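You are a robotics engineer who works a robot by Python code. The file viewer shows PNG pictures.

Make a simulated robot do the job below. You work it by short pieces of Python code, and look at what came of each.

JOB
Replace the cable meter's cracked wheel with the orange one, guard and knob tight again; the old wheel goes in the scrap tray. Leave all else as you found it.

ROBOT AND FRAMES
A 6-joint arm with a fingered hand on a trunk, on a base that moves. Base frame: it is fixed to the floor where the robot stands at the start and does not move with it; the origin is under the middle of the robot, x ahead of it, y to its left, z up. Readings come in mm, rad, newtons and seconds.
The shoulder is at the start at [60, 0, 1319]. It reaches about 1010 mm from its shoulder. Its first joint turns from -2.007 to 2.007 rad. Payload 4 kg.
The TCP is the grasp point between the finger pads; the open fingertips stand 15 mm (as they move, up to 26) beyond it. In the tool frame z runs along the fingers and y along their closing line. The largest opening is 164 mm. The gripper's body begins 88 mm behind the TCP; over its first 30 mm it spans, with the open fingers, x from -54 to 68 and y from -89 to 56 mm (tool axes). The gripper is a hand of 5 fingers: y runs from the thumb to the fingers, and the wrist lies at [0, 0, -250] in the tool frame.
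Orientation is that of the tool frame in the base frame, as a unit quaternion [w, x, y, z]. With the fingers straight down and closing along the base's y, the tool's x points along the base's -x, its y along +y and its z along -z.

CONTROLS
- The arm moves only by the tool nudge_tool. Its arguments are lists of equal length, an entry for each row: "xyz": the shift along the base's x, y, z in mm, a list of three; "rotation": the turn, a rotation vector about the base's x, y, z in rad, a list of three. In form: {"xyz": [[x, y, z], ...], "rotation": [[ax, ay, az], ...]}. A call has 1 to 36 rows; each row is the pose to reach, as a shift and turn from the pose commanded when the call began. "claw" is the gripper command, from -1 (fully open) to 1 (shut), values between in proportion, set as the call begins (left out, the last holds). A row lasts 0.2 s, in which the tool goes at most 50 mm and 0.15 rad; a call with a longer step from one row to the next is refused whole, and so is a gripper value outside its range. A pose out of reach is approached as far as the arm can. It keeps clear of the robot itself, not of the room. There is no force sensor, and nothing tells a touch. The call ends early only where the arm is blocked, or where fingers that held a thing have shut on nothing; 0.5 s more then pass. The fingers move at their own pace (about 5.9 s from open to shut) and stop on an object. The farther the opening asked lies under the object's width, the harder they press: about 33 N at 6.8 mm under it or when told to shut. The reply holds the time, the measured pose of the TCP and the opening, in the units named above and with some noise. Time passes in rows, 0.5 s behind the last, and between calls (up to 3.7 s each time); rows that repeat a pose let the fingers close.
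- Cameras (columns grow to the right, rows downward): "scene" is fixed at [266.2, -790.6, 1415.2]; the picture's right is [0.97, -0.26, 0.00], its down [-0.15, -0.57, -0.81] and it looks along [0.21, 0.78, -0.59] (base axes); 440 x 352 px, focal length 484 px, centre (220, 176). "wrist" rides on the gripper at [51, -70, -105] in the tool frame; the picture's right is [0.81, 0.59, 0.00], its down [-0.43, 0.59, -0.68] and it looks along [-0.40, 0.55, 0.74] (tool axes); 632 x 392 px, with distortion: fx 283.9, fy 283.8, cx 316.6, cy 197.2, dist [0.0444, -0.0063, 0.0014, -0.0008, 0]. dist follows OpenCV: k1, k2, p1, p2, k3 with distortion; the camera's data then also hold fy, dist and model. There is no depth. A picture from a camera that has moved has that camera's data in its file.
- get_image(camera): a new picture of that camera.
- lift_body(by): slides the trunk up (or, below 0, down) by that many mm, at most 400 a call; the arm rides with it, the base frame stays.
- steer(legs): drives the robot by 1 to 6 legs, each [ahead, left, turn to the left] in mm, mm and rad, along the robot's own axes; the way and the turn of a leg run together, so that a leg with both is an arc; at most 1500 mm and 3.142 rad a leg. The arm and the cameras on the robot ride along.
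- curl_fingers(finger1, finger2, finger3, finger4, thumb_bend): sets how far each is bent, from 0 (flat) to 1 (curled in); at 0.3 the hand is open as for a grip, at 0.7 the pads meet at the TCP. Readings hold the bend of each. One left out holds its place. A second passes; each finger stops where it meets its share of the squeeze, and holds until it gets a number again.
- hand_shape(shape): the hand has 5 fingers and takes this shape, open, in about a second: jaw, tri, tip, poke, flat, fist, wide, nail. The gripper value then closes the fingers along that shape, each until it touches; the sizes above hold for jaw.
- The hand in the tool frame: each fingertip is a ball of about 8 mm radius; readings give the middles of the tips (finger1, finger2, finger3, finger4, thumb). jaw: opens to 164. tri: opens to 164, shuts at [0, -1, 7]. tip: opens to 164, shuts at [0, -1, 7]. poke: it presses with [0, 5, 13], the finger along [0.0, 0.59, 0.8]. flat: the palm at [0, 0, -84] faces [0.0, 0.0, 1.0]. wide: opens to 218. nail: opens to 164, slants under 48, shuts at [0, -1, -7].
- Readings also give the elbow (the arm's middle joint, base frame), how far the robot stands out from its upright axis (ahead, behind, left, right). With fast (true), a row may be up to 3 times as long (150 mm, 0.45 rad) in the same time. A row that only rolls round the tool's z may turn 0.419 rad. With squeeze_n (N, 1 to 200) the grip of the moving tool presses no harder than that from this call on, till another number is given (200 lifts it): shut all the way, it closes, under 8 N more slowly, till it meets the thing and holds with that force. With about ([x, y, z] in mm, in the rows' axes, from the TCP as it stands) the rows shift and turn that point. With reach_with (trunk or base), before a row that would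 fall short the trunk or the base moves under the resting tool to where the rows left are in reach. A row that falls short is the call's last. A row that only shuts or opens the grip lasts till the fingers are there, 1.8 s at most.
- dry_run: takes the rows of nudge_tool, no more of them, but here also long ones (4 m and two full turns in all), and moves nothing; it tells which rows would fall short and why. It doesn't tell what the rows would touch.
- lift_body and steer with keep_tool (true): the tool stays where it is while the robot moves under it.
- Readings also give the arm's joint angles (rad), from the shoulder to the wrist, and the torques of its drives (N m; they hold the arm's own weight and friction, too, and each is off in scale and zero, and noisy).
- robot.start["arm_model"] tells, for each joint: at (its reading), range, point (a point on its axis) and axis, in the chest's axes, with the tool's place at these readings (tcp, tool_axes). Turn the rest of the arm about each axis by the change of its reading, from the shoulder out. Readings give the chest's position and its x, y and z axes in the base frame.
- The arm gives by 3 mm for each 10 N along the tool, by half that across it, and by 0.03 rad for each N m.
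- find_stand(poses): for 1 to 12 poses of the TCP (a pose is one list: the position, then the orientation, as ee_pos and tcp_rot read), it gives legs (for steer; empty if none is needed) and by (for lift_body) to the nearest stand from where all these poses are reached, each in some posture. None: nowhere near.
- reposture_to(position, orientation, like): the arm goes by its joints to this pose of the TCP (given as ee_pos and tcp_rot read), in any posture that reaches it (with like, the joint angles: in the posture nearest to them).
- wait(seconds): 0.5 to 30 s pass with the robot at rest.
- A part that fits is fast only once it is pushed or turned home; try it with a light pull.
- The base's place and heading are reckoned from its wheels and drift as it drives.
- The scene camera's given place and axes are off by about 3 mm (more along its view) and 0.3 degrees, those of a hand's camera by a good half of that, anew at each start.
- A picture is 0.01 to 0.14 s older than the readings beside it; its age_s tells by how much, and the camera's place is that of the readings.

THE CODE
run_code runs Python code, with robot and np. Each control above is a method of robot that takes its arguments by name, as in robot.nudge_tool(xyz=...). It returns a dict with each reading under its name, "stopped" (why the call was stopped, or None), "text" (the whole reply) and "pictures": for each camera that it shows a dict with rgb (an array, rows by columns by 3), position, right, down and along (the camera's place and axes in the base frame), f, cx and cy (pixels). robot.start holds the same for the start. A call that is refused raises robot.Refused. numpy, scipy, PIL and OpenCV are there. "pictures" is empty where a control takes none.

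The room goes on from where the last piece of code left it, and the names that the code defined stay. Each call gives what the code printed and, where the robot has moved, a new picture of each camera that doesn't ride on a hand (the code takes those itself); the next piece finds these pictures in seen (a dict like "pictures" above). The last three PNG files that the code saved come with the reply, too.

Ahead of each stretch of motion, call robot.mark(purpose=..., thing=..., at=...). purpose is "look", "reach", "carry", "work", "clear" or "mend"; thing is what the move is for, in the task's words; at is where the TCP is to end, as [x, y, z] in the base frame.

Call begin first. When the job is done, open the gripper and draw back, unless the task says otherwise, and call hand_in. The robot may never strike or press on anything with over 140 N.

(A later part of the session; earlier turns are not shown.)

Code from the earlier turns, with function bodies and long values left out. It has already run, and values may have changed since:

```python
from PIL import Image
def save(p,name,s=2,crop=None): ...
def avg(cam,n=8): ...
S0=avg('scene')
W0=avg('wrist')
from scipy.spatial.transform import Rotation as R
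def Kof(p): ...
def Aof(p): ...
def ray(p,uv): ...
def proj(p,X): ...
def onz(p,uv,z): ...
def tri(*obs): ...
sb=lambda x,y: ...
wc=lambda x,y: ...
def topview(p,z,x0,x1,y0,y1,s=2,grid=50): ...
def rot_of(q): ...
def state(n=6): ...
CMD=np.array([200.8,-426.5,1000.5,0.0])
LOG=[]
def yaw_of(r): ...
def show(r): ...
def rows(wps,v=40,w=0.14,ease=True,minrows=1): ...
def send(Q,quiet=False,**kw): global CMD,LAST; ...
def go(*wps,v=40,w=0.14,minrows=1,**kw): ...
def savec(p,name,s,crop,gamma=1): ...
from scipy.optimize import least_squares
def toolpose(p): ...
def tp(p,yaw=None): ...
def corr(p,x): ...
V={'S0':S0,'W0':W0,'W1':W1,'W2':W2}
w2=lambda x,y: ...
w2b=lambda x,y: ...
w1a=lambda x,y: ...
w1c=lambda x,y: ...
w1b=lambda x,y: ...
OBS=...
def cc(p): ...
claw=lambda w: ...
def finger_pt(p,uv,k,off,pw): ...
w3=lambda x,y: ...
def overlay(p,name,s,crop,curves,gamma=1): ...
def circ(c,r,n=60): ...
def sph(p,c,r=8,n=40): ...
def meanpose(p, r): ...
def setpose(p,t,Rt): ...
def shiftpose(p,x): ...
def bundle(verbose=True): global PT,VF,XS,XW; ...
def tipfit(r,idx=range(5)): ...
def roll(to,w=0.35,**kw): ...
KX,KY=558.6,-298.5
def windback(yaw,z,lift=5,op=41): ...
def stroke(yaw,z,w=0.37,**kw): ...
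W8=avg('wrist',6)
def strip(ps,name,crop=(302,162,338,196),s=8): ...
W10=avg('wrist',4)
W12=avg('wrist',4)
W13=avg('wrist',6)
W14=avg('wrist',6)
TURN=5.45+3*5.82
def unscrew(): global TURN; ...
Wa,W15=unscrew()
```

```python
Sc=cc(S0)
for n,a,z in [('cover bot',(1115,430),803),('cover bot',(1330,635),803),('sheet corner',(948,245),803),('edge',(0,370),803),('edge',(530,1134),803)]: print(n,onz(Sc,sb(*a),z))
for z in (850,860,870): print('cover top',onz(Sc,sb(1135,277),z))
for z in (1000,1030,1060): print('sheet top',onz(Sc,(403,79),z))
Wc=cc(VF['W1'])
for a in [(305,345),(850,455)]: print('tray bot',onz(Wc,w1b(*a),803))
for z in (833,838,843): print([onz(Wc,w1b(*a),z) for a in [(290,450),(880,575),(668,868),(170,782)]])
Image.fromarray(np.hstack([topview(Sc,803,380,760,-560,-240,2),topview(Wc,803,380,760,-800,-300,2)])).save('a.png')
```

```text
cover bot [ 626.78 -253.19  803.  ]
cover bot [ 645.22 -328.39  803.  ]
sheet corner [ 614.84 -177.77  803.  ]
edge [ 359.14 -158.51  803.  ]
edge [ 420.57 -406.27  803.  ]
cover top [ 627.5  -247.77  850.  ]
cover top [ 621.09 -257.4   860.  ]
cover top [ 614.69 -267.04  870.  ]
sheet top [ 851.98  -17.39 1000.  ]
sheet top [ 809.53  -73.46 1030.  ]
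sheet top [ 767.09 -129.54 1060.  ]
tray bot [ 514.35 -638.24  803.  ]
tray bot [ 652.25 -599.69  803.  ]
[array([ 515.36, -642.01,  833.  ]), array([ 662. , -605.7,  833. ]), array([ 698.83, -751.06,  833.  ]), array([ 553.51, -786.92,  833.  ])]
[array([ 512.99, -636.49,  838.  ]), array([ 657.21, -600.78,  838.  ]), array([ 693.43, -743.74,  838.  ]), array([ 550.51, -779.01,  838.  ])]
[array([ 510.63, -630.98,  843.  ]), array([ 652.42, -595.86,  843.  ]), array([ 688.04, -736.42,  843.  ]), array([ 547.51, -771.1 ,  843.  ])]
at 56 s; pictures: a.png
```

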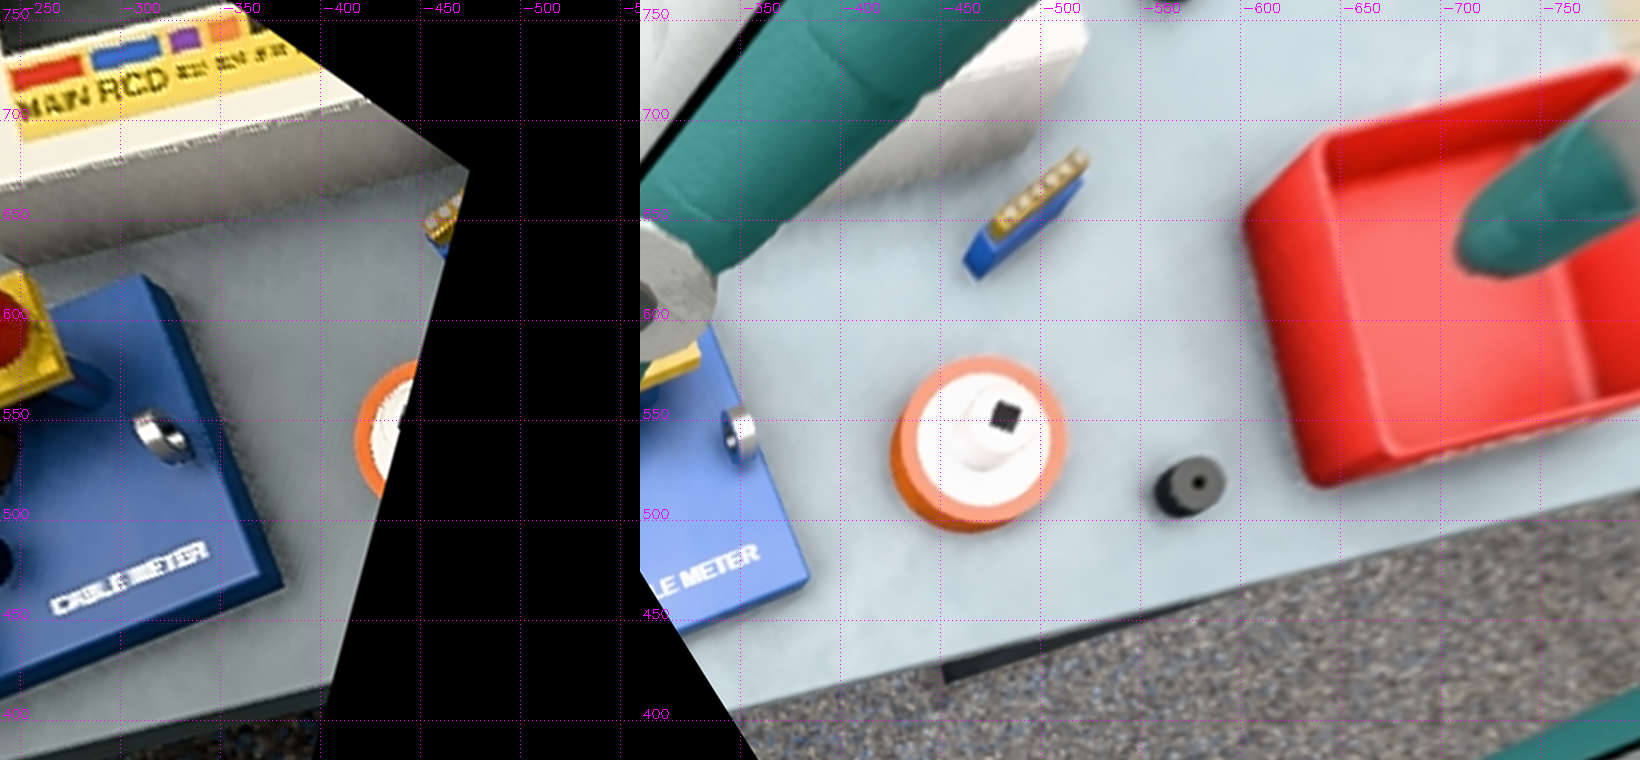

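```python
robot.mark(purpose='carry',thing='knob',at=[596,-401,823])
y0=0.82
Q=np.array([[KX,KY,902,y0],[KX,KY,912,y0],[560,-303,922,.74],[566,-320,925,.6],[576,-346,918,.46],[586,-373,903,.32],[593,-392,883,.18],[596.5,-401,862,.04],[597,-402,845,-.06],[597,-402,833,-.07],[597,-402,826,-.07],[597,-402,822.5,-.07],[597,-402,821.3,-.07]])
r=send(Q)
W16=avg('wrist',6); S16=avg('scene',6); print(tp(W16)); save(W16,'b.png',2); save(S16,'c.png',5,(220,150,440,352))
```

```text
t 59.4 stopped None pos [597.1, -401.9, 822.5] cmd [ 597.   -402.    821.3    -0.07] roterr [0.0, 0.0, -0.0] w 29.0
 q [0.644, 1.422, 0.0, 0.934, -0.002, 0.785, -2.143] tau [-0.33, -41.58, 0.65, -7.15, -0.17, -0.08, -0.03]
 bend [0.75, 0.72, 0.59, 0.7, 0.64] tips [[4.3, 7.2, -3.1], [-2.6, 14.7, -1.7], [-32.0, 13.3, 6.0], [-7.7, -21.4, 0.5], [0.2, -13.7, 2.0]] base [-2.0, -1.1, -0.001] chest [2.4, -1.1, 1318.7]
(array([ 595.83, -400.5 ,  822.28]), [-0.0006, 0.0033, 0.0002])
at 59 s; pictures: scene, b.png, c.png
```

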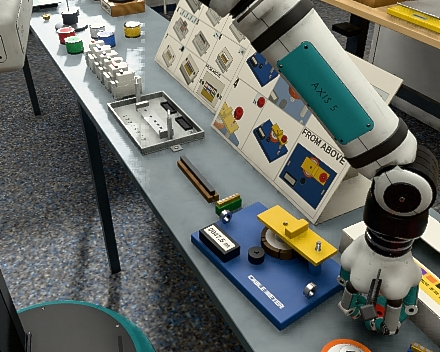

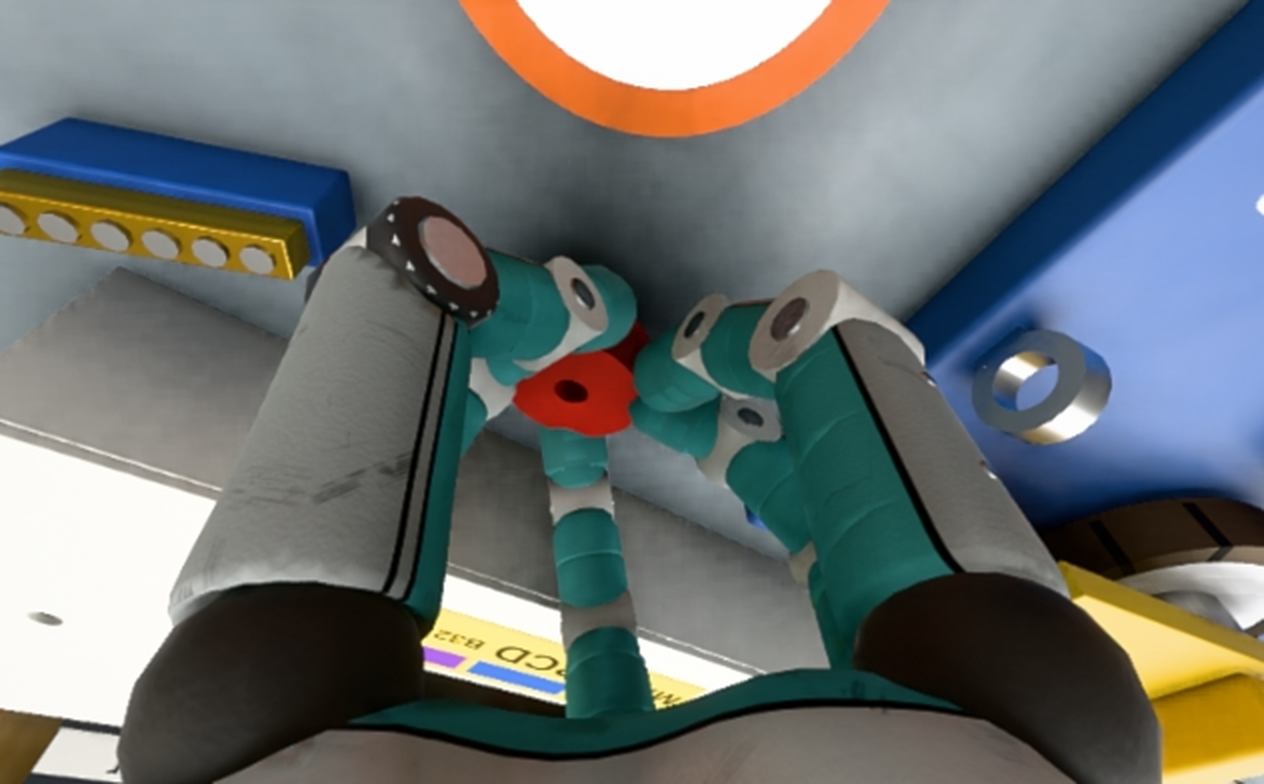

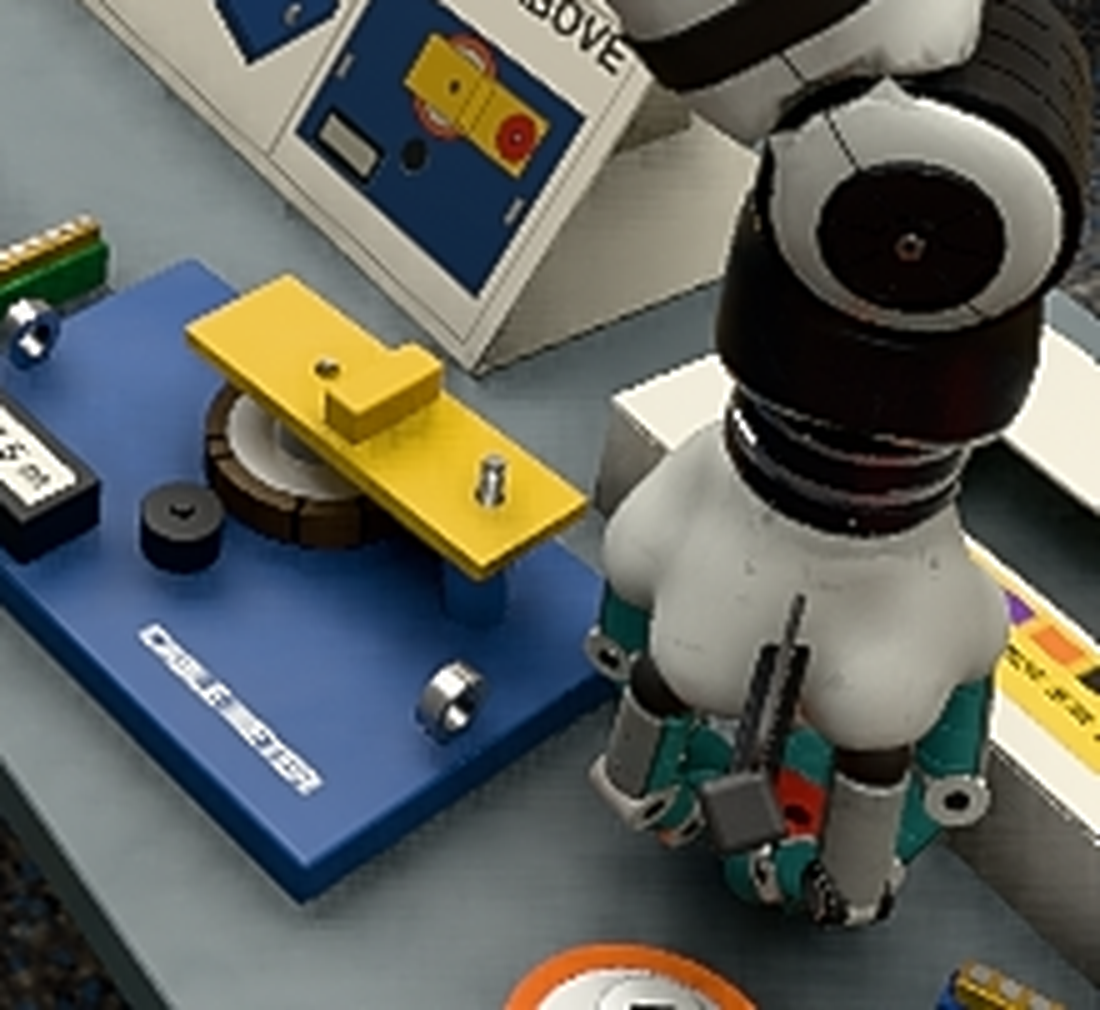

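```python
savec(W16,'a.png',12,(245,150,335,230),0.7)
def redmask(p):
    a=p['rgb'].astype(float); return (a[...,0]>1.6*a[...,1])&(a[...,0]>1.6*a[...,2])&(a[...,0]>50)
```

```text
at 59 s; pictures: a.png
```

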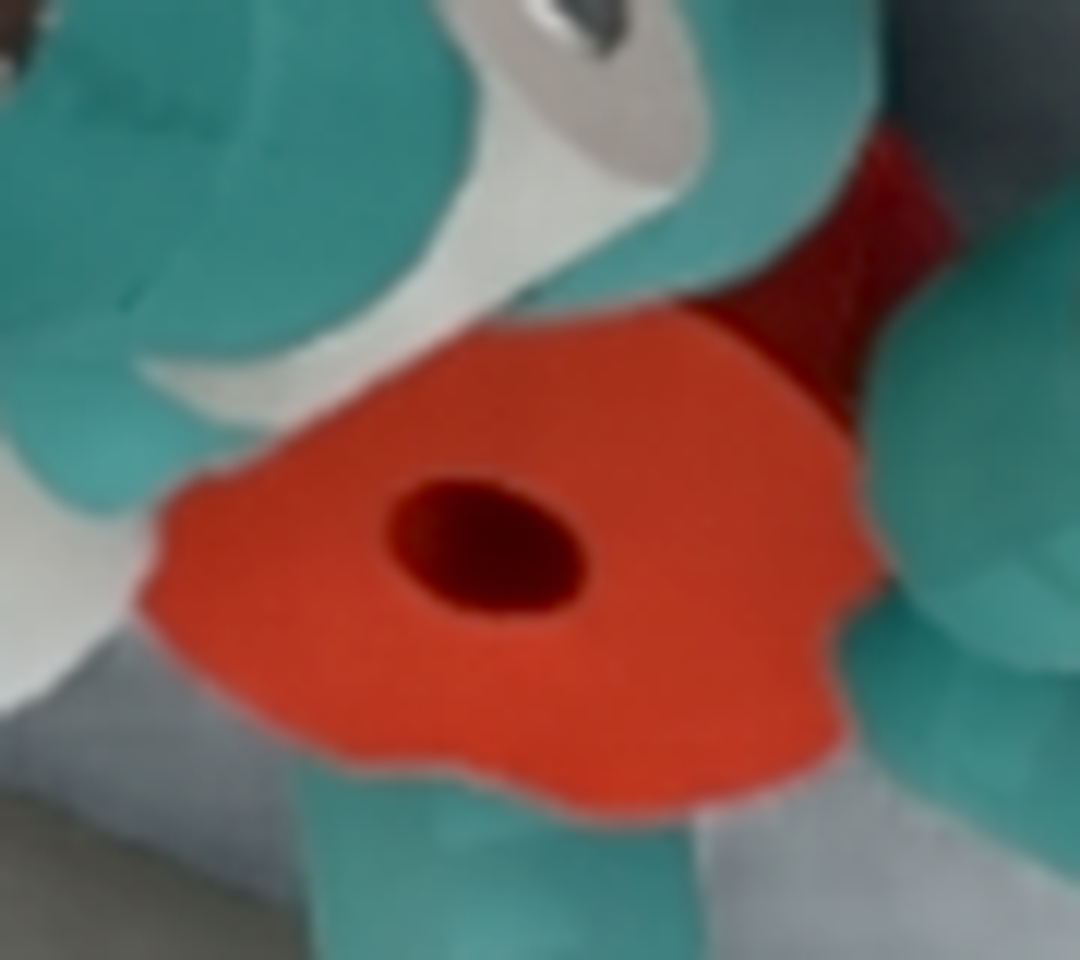

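```python
def toolcam(p):
    # the corrected hand camera, in the tool frame
    return cc(setpose(p,np.zeros(3),R.identity()))
def fitdisc(p,rings,x0):
    C=toolcam(p)
    def res(x):
        n=R.from_rotvec([x[3],x[4],0]).apply([0,0,1]); o=[]
        for pts,rad,dz in rings:
            c=x[:3]+n*dz
            for u in pts:
                a,v=ray(C,u); X=a+v*((c-a)@n)/(v@n); o.append(np.linalg.norm(X-c)-rad)
        return o
    s=least_squares(res,x0); return s.x,np.std(s.fun)
k=lambda L:[(245+x/12,150+y/12) for x,y in L]
x,e=fitdisc(W16,[(k([(690,308),(770,355),(840,425),(835,752),(750,800),(630,825),(290,740),(210,685),(150,620)]),17.6,0),(k([(388,530),(455,480),(530,495),(588,565),(520,615),(440,598)]),4.1,0),(k([(905,140),(950,210)]),17.6,15)],[-15,0,-5,0,0])
print(x,np.degrees(x[3:]),e)
```

```text
[-16.55  -3.91  -4.25  -0.03   0.21] [-1.52 12.18] 0.1943742835555817
at 59 s; pictures: none, as the robot has not moved
```

```python
r=send([CMD+[0,0,-.3,0],CMD+[0,0,-.6,0]],claw=1.0,squeeze_n=8)
W17=avg('wrist',4); print(tp(W17)); save(W17,'b.png',4,(200,80,440,300))
```

```text
t 60.3 stopped None pos [597.4, -401.5, 822.3] cmd [ 597.   -402.    820.7    -0.07] roterr [0.0, 0.0, -0.0] w 25.2
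 q [0.642, 1.422, 0.0, 0.934, -0.002, 0.784, -2.143] tau [-0.06, -40.15, 0.52, -7.29, -0.22, 0.13, -0.03]
 bend [0.72, 0.76, 0.68, 0.7, 0.64] tips [[6.9, -2.2, 1.0], [-3.5, 2.6, -4.6], [-3.4, 14.3, 3.3], [-10.5, -4.9, 1.5], [0.2, -14.2, 3.0]] base [-2.0, -1.1, -0.001] chest [2.4, -1.1, 1318.7]
(array([ 595.93, -400.59,  821.78]), [-0.0006, 0.0032, 0.0003])
at 61 s; pictures: scene, b.png
```

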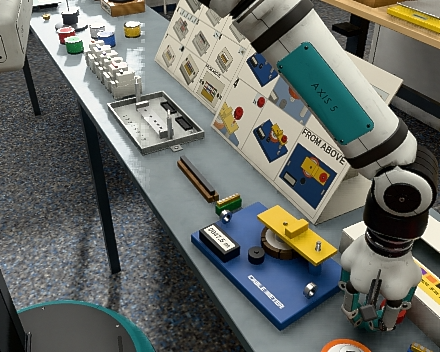

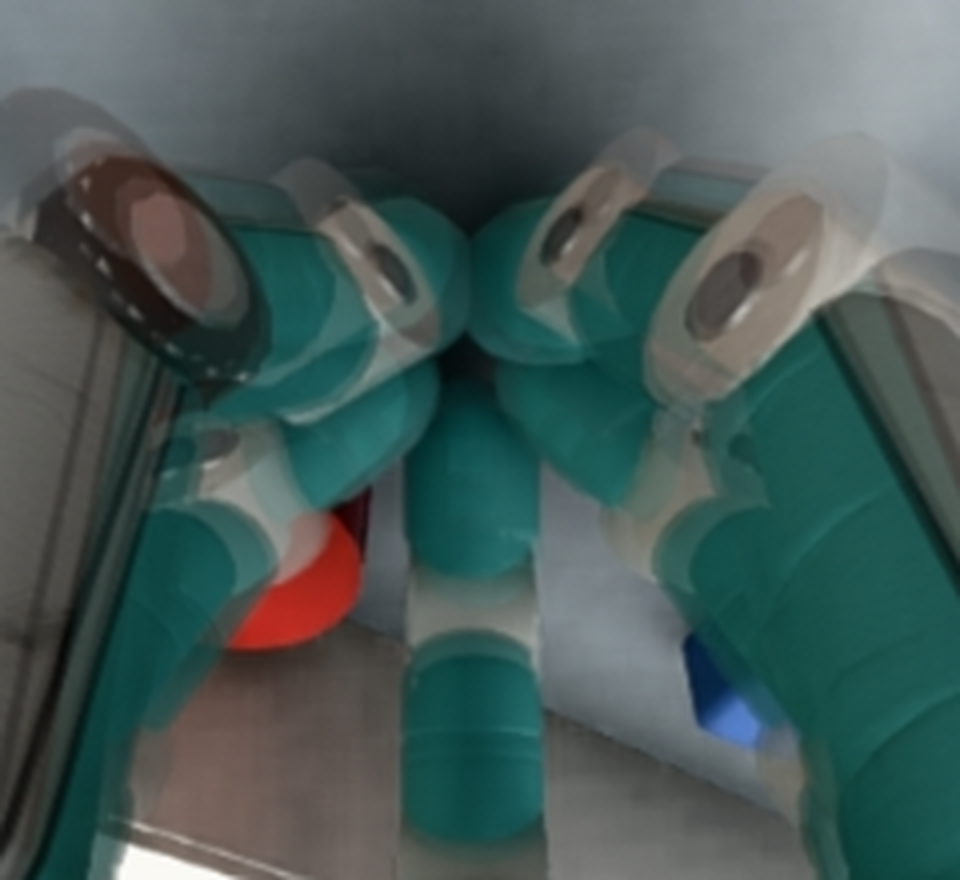

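```python
W18=avg('wrist',6); S18=avg('scene',6); save(W18,'a.png',2); savec(W18,'b.png',10,(230,180,330,270),.7); save(S18,'c.png',7,(310,210,440,352))
```

```text
at 61 s; pictures: a.png, b.png, c.png
```

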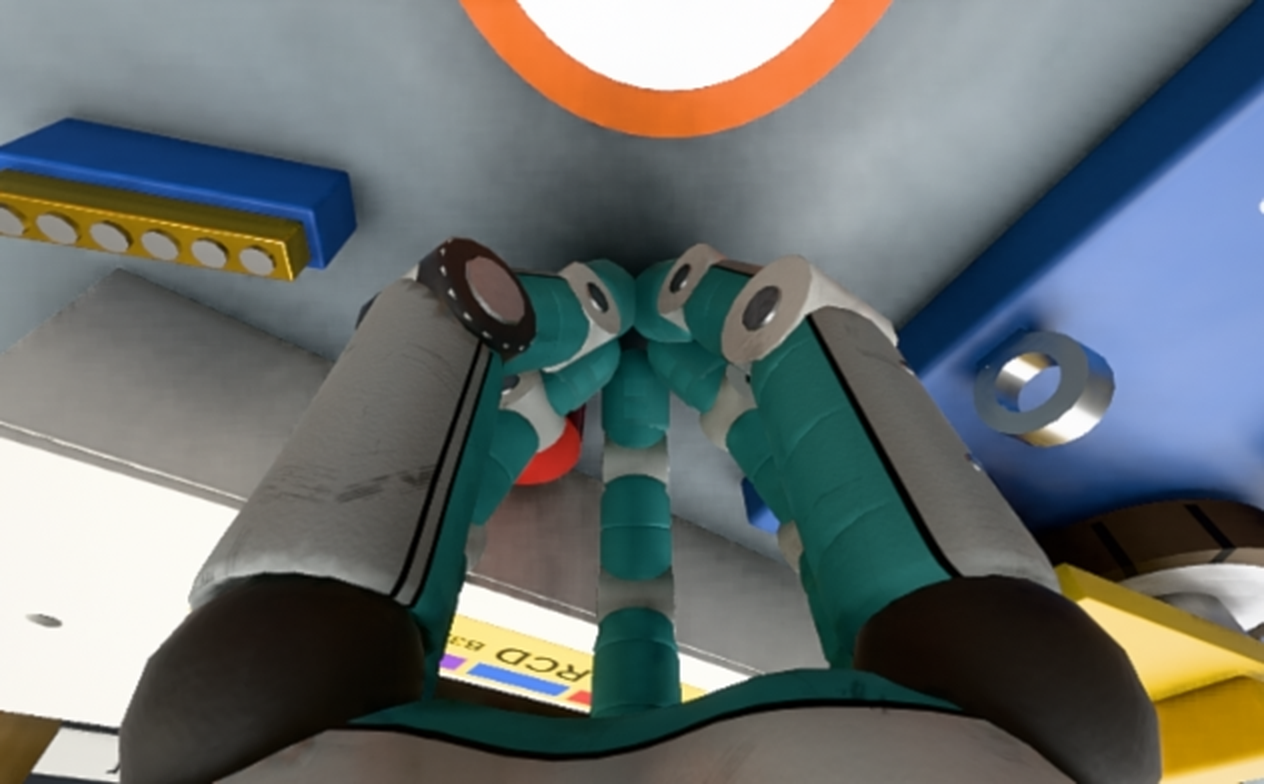

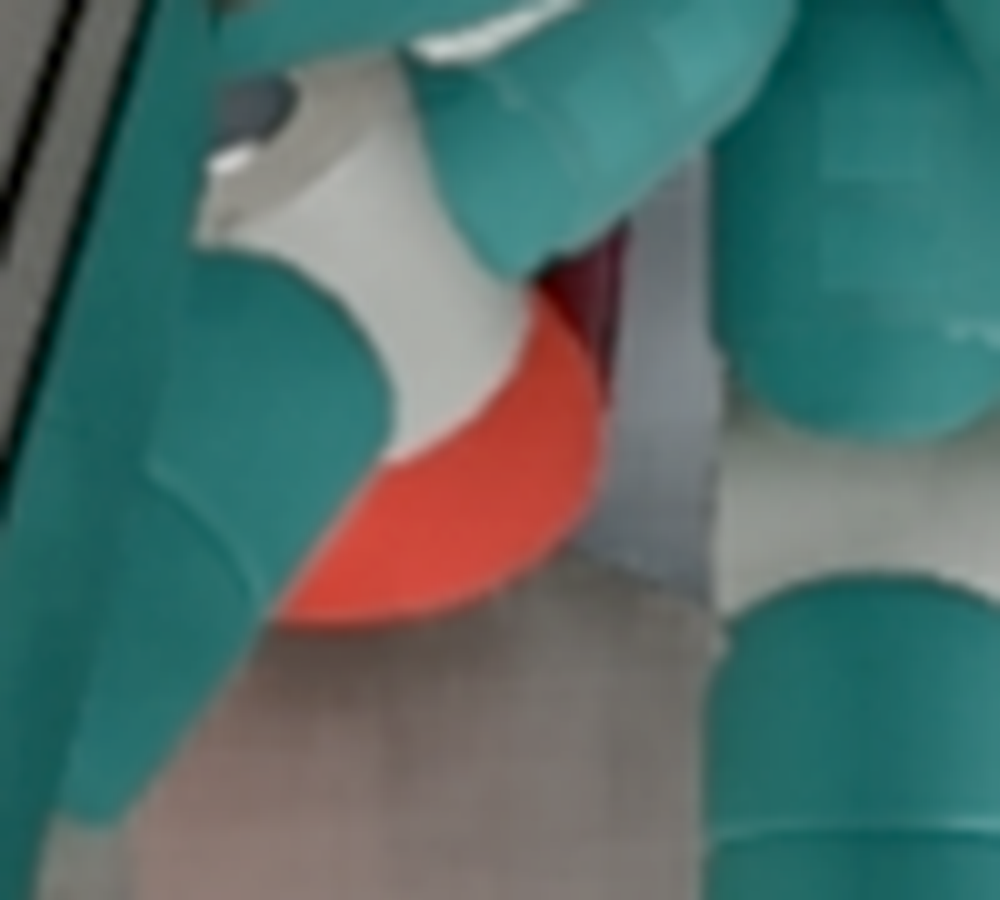

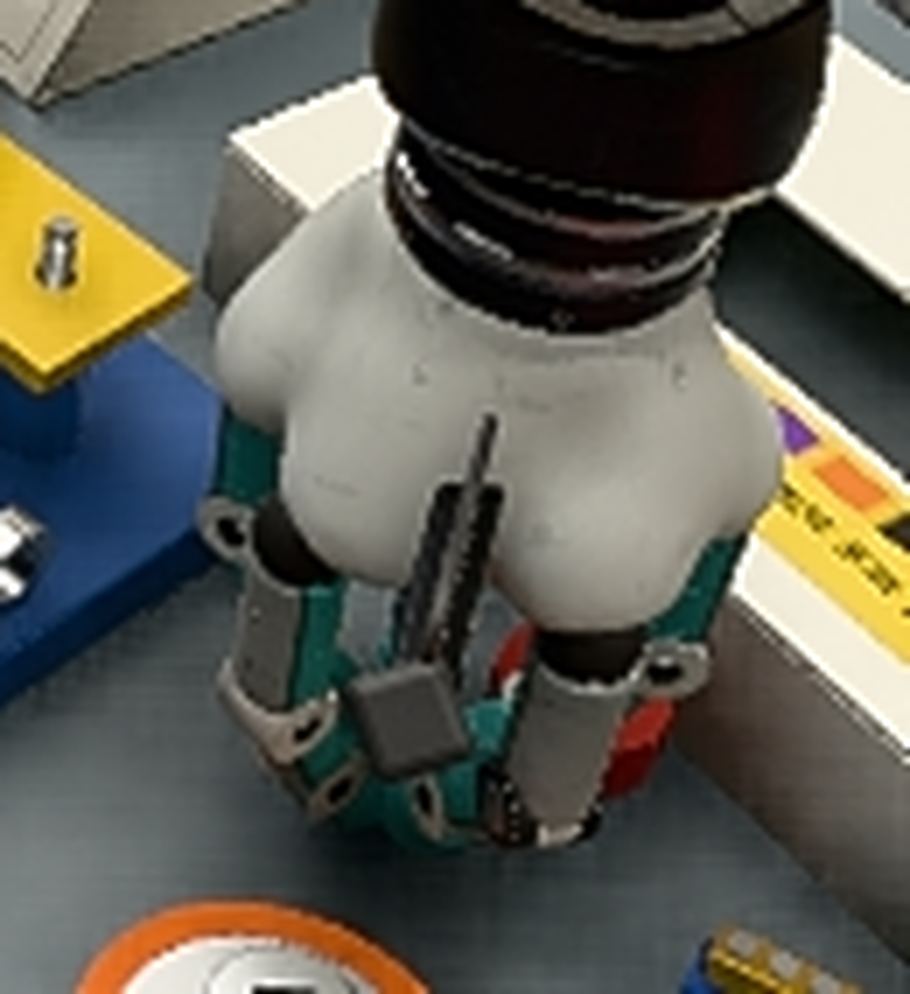

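```python
Wc=cc(meanpose(W18,LAST))
P=np.array([onz(Wc,(230+x/10,180+y/10),823) for x,y in [(545,295),(590,360),(606,430),(585,505),(520,570),(420,617),(300,628)]])
s=least_squares(lambda x:np.hypot(P[:,0]-x[0],P[:,1]-x[1])-17.6,[630,-400]); print(s.x,s.fun)
for u in [(121,268),(330,358),(675,517),(775,560)]: print('cover foot',onz(Wc,np.array(u)/2,803))
for u in [(0,437),(238,508),(470,585),(590,622),(760,672)]: print('cover top',onz(Wc,np.array(u)/2,850))
for u in [(357,222),(349,170),(70,118)]: print('terminal',onz(Wc,np.array(u)/2,803))
```

```text
[ 640.11 -399.88] [ 0.25  0.1  -0.02 -0.15 -0.26  0.18  0.24]
cover foot [ 683.38 -490.14  803.  ]
cover foot [ 671.42 -444.    803.  ]
cover foot [ 643.7  -322.48  803.  ]
cover foot [ 630.46 -273.69  803.  ]
cover top [ 686.67 -481.21  850.  ]
cover top [ 676.51 -442.45  850.  ]
cover top [ 664.84 -387.93  850.  ]
cover top [ 654.99 -352.26  850.  ]
cover top [ 635.64 -291.48  850.  ]
terminal [ 629.83 -461.45  803.  ]
terminal [ 620.46 -469.03  803.  ]
terminal [ 653.5  -509.01  803.  ]
at 61 s; pictures: none, as the robot has not moved
```

```python
OFF=np.array([-1.2,1.0,0.9,0])
robot.mark(purpose='reach',thing='guard',at=[539,-250,884])
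r=go([596,-402,870,-0.07],[575,-340,925,0.15],[539.8,-251.3,915,0.379],v=25,claw=claw(48),squeeze_n=15)
W19=avg('wrist',8); R19=r; S19=avg('scene',6); print(tp(W19)); save(W19,'a.png',2); savec(W19,'b.png',5,(190,0,450,280),1.5)
```

```text
t 63.5 stopped None pos [538.5, -250.9, 916.2] cmd [ 539.8  -251.3   915.      0.38] roterr [-0.0036, -0.0027, -0.0027] w 48.0
 q [0.482, 0.923, 0.0, 1.703, -0.009, 0.51, -2.424] tau [-0.03, -33.77, 0.76, -5.63, -0.05, 0.06, -0.06]
 bend [0.58, 0.58, 0.59, 0.59, 0.58] tips [[31.2, -9.9, 6.1], [19.0, 25.7, 5.9], [-19.3, 25.6, 5.5], [-29.8, -9.5, 6.3], [0.0, -32.5, 7.0]] base [-2.0, -1.1, -0.001] chest [2.7, -0.3, 1318.6]
(array([ 538.89, -250.73,  916.79]), [-0.0064, -0.0011, -0.0019])
at 63 s; pictures: scene, a.png, b.png
```

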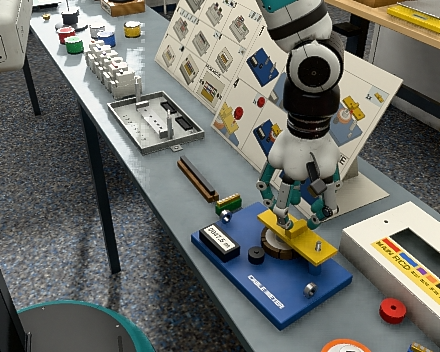

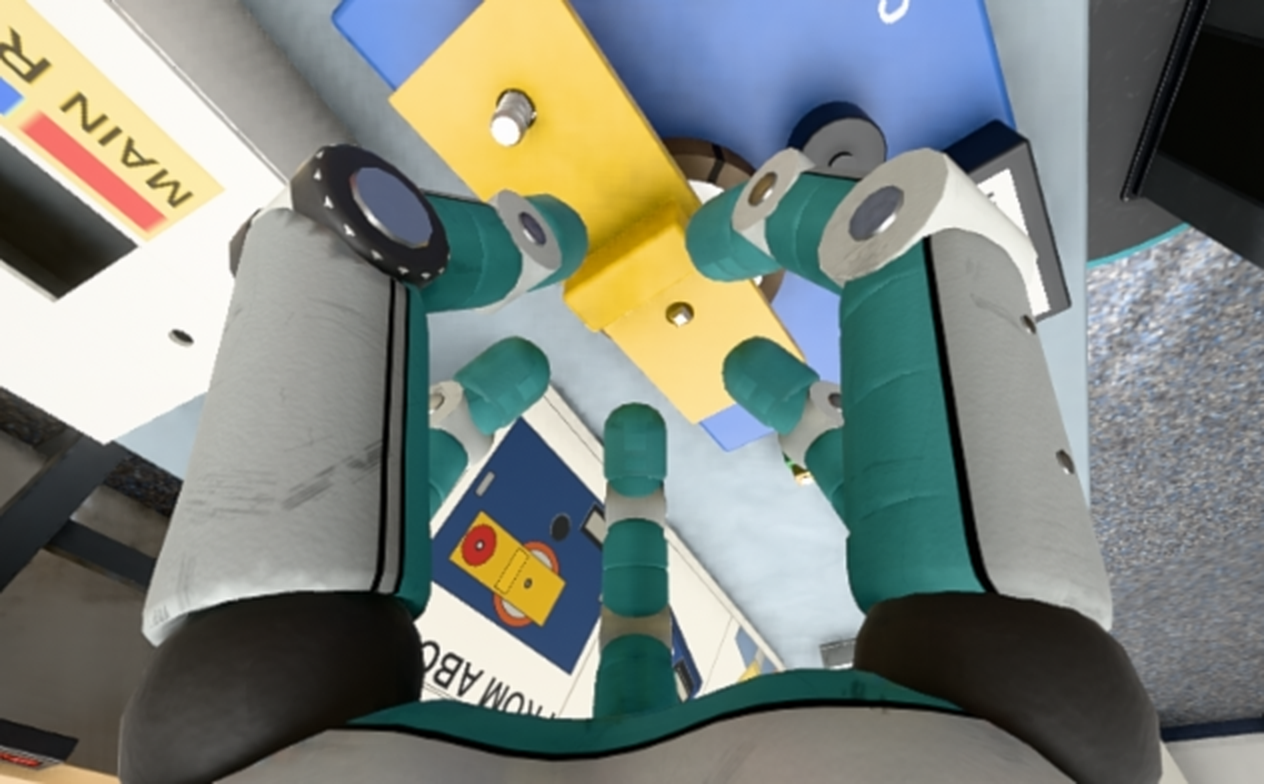

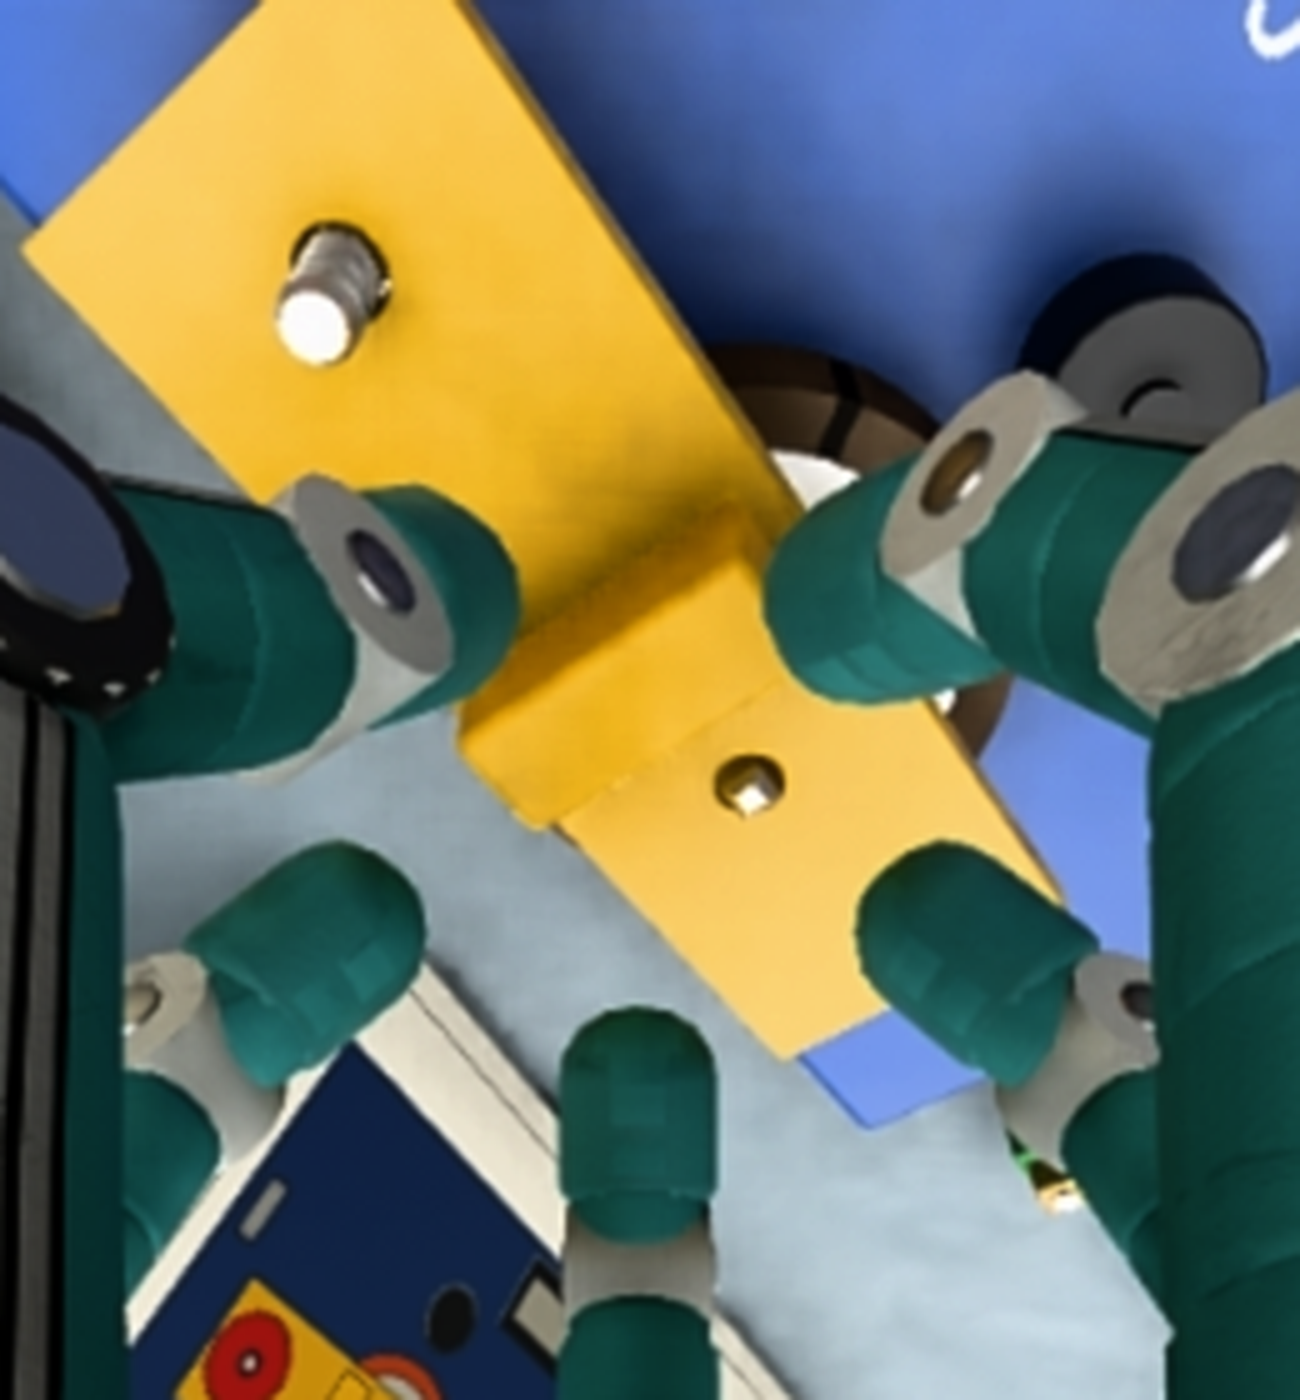

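```python
V['W19']=meanpose(W19,R19); w19=lambda x,y:np.array([190+x/5,y/5])
OBS['hole']['W19']=w19(750,785); OBS['gFR']['W19']=w19(22,250); OBS['bFL']['W19']=w19(868,1131); OBS['bFR']['W19']=np.array([332,19])/2
OBS['rib2']['W19']=w19(745,560); OBS['rib3']['W19']=w19(457,748); OBS['rib4']['W19']=w19(535,833); OBS['gFL']={'S0':sb(685,101),'W19':w19(788,1062)}
OBS['stud']={'S0':np.array([310+62/7,210+222/7]),'W19':w19(316,327)}
OBS['disp']['W19']=np.array([1028,141])/2
TIPOBS=[((-18.8,25.9,6.1),w19(639,1080)),((-30.4,-9.9,6.1),w19(343,920)),((18.8,25.9,6.1),w19(938,920)),((0,-32,6.1),w19(519-97,600)),((30.4,-9.9,6.1),w19(765+97,600)),
((-21.7,29.8,6.8),w3(707,1028)),((-35.1,-11.4,6.8),w3(302,816)),((21.7,29.8,6.8),w3(1118,816))]
import inspect
def bundle(verbose=True):
    global XS,XW,PT,VF
    names=list(OBS); X0=[tri(*[(V[k],u) for k,u in OBS[n].items()])[0] for n in names]; wk=[k for k in V if k[0]=='W']; m=12+6*len(wk)
    idx={k:[i for i,n in enumerate(names) if k in OBS[n]] for k in V}; U={k:np.array([OBS[names[i]][k] for i in idx[k]]) for k in V}
    C0=setpose(W0,np.zeros(3),R.identity()); TP=np.array([a for a,b in TIPOBS]); TU=np.array([b for a,b in TIPOBS])
    def cams(x): return {k:(p if k[0]=='S' else shiftpose(p,x[12+6*wk.index(k):18+6*wk.index(k)])) for k,p in V.items()}
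    def res(x):
        C={k:corr(p,x[:6] if k[0]=='S' else x[6:12]) for k,p in cams(x).items()}; P=x[m:].reshape(-1,3); o=[]
        for k in V:
            if idx[k]: o+=list(((proj(C[k],P[idx[k]])-U[k])/0.35).ravel())
        o+=list(((proj(corr(C0,x[6:12]),TP)-TU)/[.8,1.8]).ravel())
        o+=list(x[:6]/[3,3,5,.005,.005,.005])+list(x[6:12]/[1.5,1.5,2,.003,.003,.003])+list(x[12:m]/np.tile([.6,.6,.6,.0015,.0015,.0015],len(wk))); return np.array(o)
    s=least_squares(res,np.r_[np.zeros(m),np.ravel(X0)],x_scale='jac',loss='soft_l1',f_scale=2)
    XS,XW=s.x[:6],s.x[6:12]; PT=dict(zip(names,s.x[m:].reshape(-1,3))); sd=np.sqrt(np.diag(np.linalg.inv(s.jac.T@s.jac))); VF=cams(s.x)
    print('rms',np.sqrt(np.mean(s.fun[:-m]**2))*.35,XS.round(4).tolist(),XW.round(4).tolist(),sd[6:12].round(4).tolist())
    print((proj(corr(C0,XW),TP)-TU).round(1).tolist())
    for k in wk: print(k,toolpose(VF[k])[0])
    if verbose:
        for i,n in enumerate(names): print(n,PT[n],sd[m+3*i:m+3+3*i],max(np.abs(proj(cc(VF[k]),PT[n])[0]-u).max() for k,u in OBS[n].items()).round(1))
bundle()
print('rib',np.mean([PT['rib%d'%i] for i in (1,2,3,4)],0))
for a,b in [('gFR','gFL'),('gNR','gNL'),('stud','hole'),('bFR','bFL'),('bNR','bNL')]:
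    d=PT[b]-PT[a]; print(a,b,np.hypot(*d[:2]),np.arctan2(d[1],d[0])-np.pi/2)
```

```text
rms 0.18785770263552587 [-0.0505, 0.7384, 1.3585, -0.0029, -0.0013, 0.0006] [-0.5201, 2.1192, 0.9045, 0.001, -0.002, -0.0001] [0.2714, 0.4296, 0.5778, 0.0018, 0.0015, 0.0017]
[[0.3, -1.1], [0.5, 1.1], [-0.2, 1.2], [0.1, 1.4], [-0.2, 1.4], [0.2, -1.5], [0.3, 0.5], [-0.6, 0.5]]
W0 [ 200.73 -426.43 1000.85]
W1 [ 418.22 -379.13 1030.15]
W2 [ 547.45 -296.73  961.55]
W3 [ 555.41 -295.31  928.69]
W19 [ 538.42 -251.39  916.48]
bNL [ 380.33 -160.15  820.33] [1.24 2.09 1.98] 0.0
bNLb [ 380.07 -161.32  804.35] [1.26 2.17 2.12] 0.2
bFL [ 526.74 -101.49  819.81] [0.69 1.31 1.4 ] 0.2
hole [ 529.76 -228.01  869.8 ] [0.45 0.49 0.9 ] 0.5
gNL [ 490.09 -194.55  869.04] [0.58 0.66 0.96] 0.4
roller [ 472.2  -250.68  840.26] [0.52 0.45 0.96] 0.8
disp2 [ 449.55 -231.91  841.15] [0.57 0.5  0.96] 0.3
disp [ 419.19 -244.44  842.11] [0.55 0.45 0.91] 0.4
bNR [ 467.71 -380.89  819.66] [0.47 0.49 1.06] 0.3
bFR [ 613.73 -322.49  819.6 ] [0.53 0.45 1.09] 0.3
gFR [ 586.83 -307.36  869.4 ] [0.44 0.4  0.86] 0.4
gNR [ 541.85 -325.92  868.36] [0.44 0.42 0.88] 0.4
knob [ 557.32 -297.41  889.72] [0.44 0.39 0.85] 0.1
rib1 [ 518.07 -252.21  884.76] [0.54 0.45 0.98] 0.3
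rib2 [ 523.79 -266.36  885.08] [0.42 0.41 0.83] 0.5
rib3 [ 560.12 -251.72  884.55] [0.43 0.44 0.81] 0.2
rib4 [ 554.81 -238.36  885.07] [0.44 0.47 0.83] 0.2
sq1 [ 526.46 -468.21  836.94] [0.56 0.84 1.23] 0.1
sq2 [ 530.68 -458.04  835.09] [0.55 0.8  1.22] 0.1
sq3 [ 542.49 -461.78  835.5 ] [0.56 0.82 1.23] 0.2
sq4 [ 538.32 -473.13  836.42] [0.57 0.86 1.24] 0.1
gFL [ 533.79 -180.32  873.04] [0.62 2.18 2.21] 0.2
stud [ 556.74 -298.4   887.04] [0.56 0.54 1.4 ] 0.1
rib [ 539.2  -252.16  884.87]
gFR gFL 137.66682006285782 0.3955104576994082
gNR gNL 141.1995461229289 0.3753226545731734
stud hole 75.3819007833409 0.3660175461768391
bFR bFL 237.5042494583985 0.37497563476188756
bNR bNL 237.40072691315245 0.37693101846890276
at 63 s; pictures: none, as the robot has not moved
```

```python
bend=lambda rad:float(0.3+(90-rad)/204)
def curl(*rad):
    global LAST
    kw={n:bend(x) for n,x in zip(['finger1','finger2','finger3','finger4','thumb_bend'],rad) if x is not None}
    r=robot.curl_fingers(**kw); LAST=r; LOG.append((CMD.copy(),r)); show(r); return r
r=go([539.8,-251.3,884.0,0.378],v=12)
W20=avg('wrist',6); R20=r
r=curl(27,14,14,27,14.5)
W21=avg('wrist',6); R21=r; savec(W20,'a.png',4,(190,40,450,300),1.3); savec(W21,'b.png',4,(190,40,450,300),1.3)
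```

```text
t 64.5 stopped None pos [539.0, -250.2, 883.3] cmd [ 539.8  -251.3   884.      0.38] roterr [-0.0039, -0.0008, -0.0017] w 48.2
 q [0.482, 1.0, 0.0, 1.662, -0.007, 0.476, -2.423] tau [-0.15, -35.49, 0.45, -4.7, -0.11, -0.11, -0.08]
 bend [0.58, 0.58, 0.59, 0.59, 0.58] tips [[31.2, -9.9, 6.1], [19.0, 25.7, 5.9], [-19.3, 25.6, 5.5], [-29.8, -9.5, 6.3], [0.0, -32.5, 7.0]] base [-2.0, -1.1, -0.001] chest [2.9, -0.4, 1318.6]
t 65.8 stopped None pos [540.2, -251.8, 886.1] cmd [ 539.8  -251.3   884.      0.38] roterr [-0.0075, -0.0035, -0.0017] w 11.7
 q [0.482, 0.997, 0.0, 1.662, -0.01, 0.475, -2.419] tau [-1.6, -30.91, 0.58, -3.08, 0.5, 0.59, -0.09]
 bend [0.6, 0.63, 0.64, 0.6, 0.68] tips [[26.4, -9.6, 5.5], [12.7, 17.2, 7.5], [-11.2, 15.8, 7.3], [-27.2, -8.8, 7.0], [0.3, -13.9, 7.2]] base [-2.0, -1.1, -0.001] chest [1.9, -0.9, 1318.6]
at 66 s; pictures: scene, a.png, b.png
```

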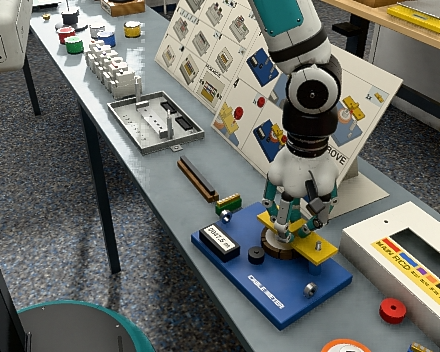

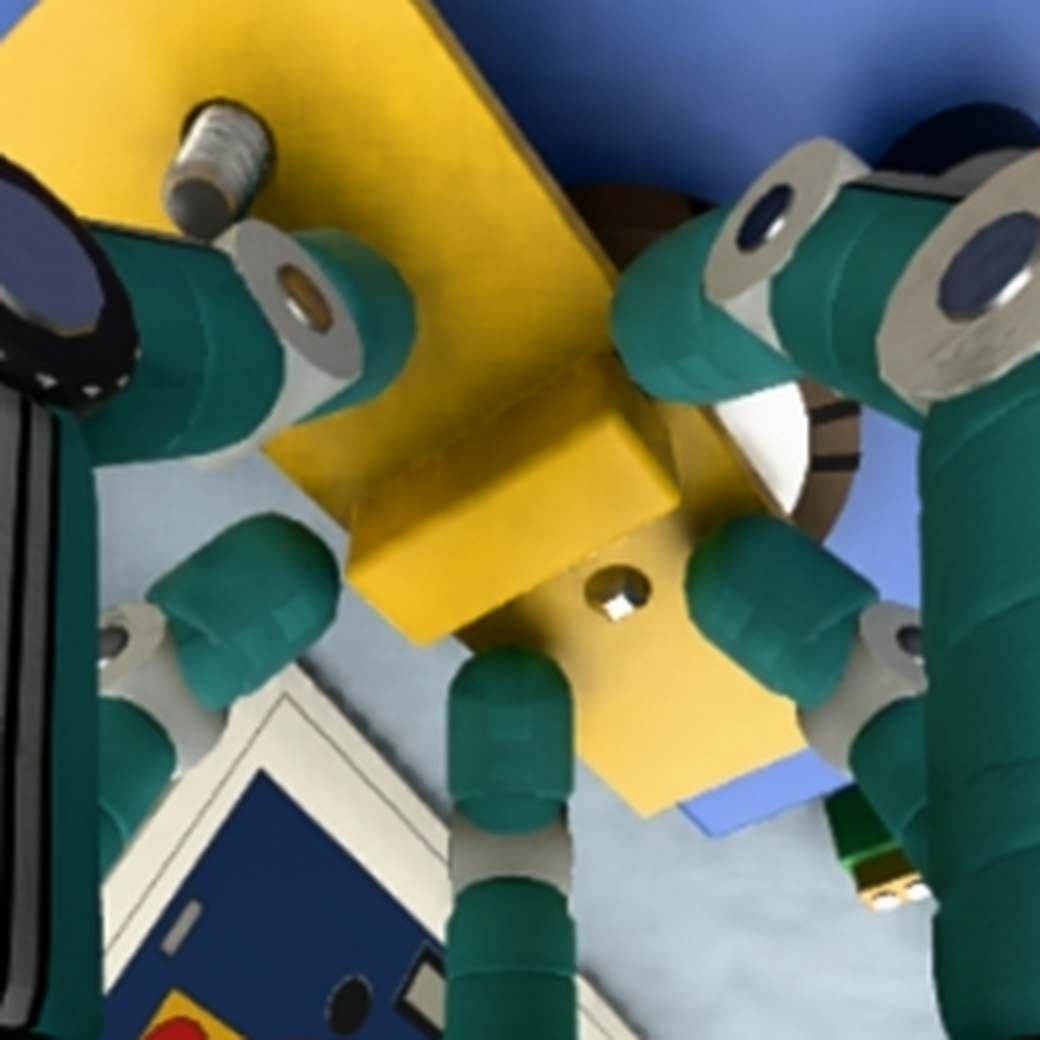

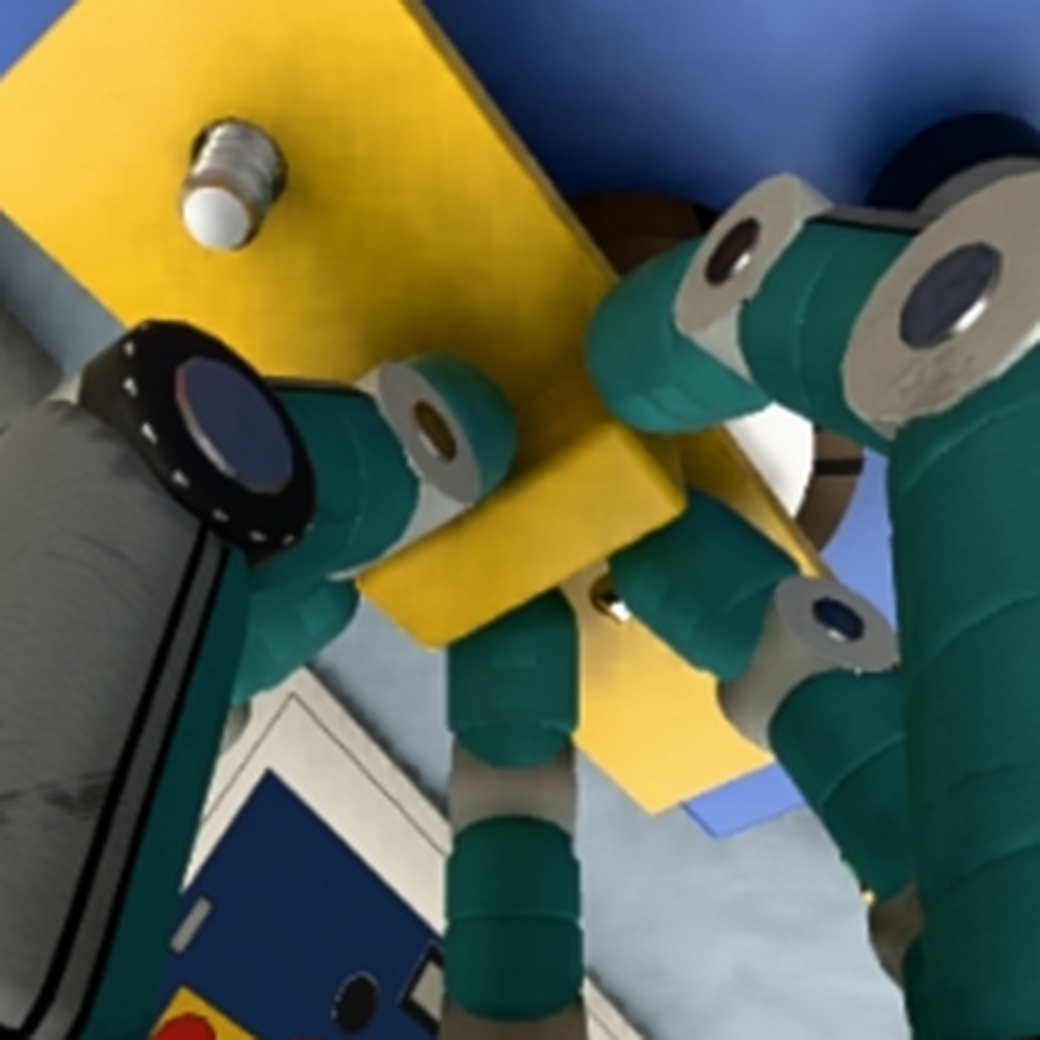

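```python
W22=avg('wrist',6); savec(W22,'b.png',4,(190,40,450,300),1.3)
w20=lambda x,y:np.array([190+x/4,40+y/4])
def pnp(p,obs,r=None,prior=(2,.003)):
    p=meanpose(p,r) if r else p
    X=np.array([PT[n] if isinstance(n,str) else n for n,u in obs]); U=np.array([u for n,u in obs])
    s=least_squares(lambda x:np.r_[((proj(cc(shiftpose(p,x)),X)-U)/.4).ravel(),x[:3]/prior[0],x[3:]/prior[1]],np.zeros(6),loss='soft_l1',x_scale='jac')
    q=shiftpose(p,s.x); print('pnp',tp(q),'rms',np.sqrt(np.mean(s.fun[:-6]**2))*.4); return q
o20=[('rib2',w20(607,412)),('rib1',w20(682,502)),('rib3',w20(345,580)),('rib4',w20(424,648)),('hole',w20(617,590)),('bFL',w20(715,839)),('stud',w20(197,208))]
o21=[('rib2',w20(615,420)),('rib1',w20(688,507)),('rib3',w20(355,586)),('rib4',w20(433,652)),('bFL',w20(720,839)),('stud',w20(214,218))]
for p,o,r in ((W20,o20,R20),(W21,o21,R21)):
    q=pnp(p,o,r); t,Rt=toolpose(q)
    for n in ('rib1','rib2','rib3','rib4','hole','stud'): print(n,Rt.inv().apply(PT[n]-t))
print(tp(W21),tp(W22))
```

```text
pnp (array([ 538.88, -250.87,  885.34]), [-0.006, 0.0004, -0.0073]) rms 0.6898978092137087
rib1 [19.87  6.29  0.59]
rib2 [19.68 -8.97  0.36]
rib3 [-19.49  -8.48   0.79]
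rib4 [-19.38   5.88   0.19]
hole [ 0.18 24.69 15.41]
stud [  0.58 -50.78  -1.42]
pnp (array([ 539.42, -252.79,  886.56]), [-0.0076, -0.0032, -0.0086]) rms 0.8215440156968796
rib1 [19.69  8.26  1.73]
rib2 [19.47 -7.    1.53]
rib3 [-19.69  -6.46   2.07]
rib4 [-19.56   7.9    1.43]
hole [ 0.06 26.73 16.55]
stud [  0.31 -48.79  -0.08]
(array([ 539.4 , -252.61,  885.36]), [-0.0061, -0.0033, -0.0019]) (array([ 539.4 , -252.61,  885.36]), [-0.0061, -0.0033, -0.0019])
at 66 s; pictures: b.png
```

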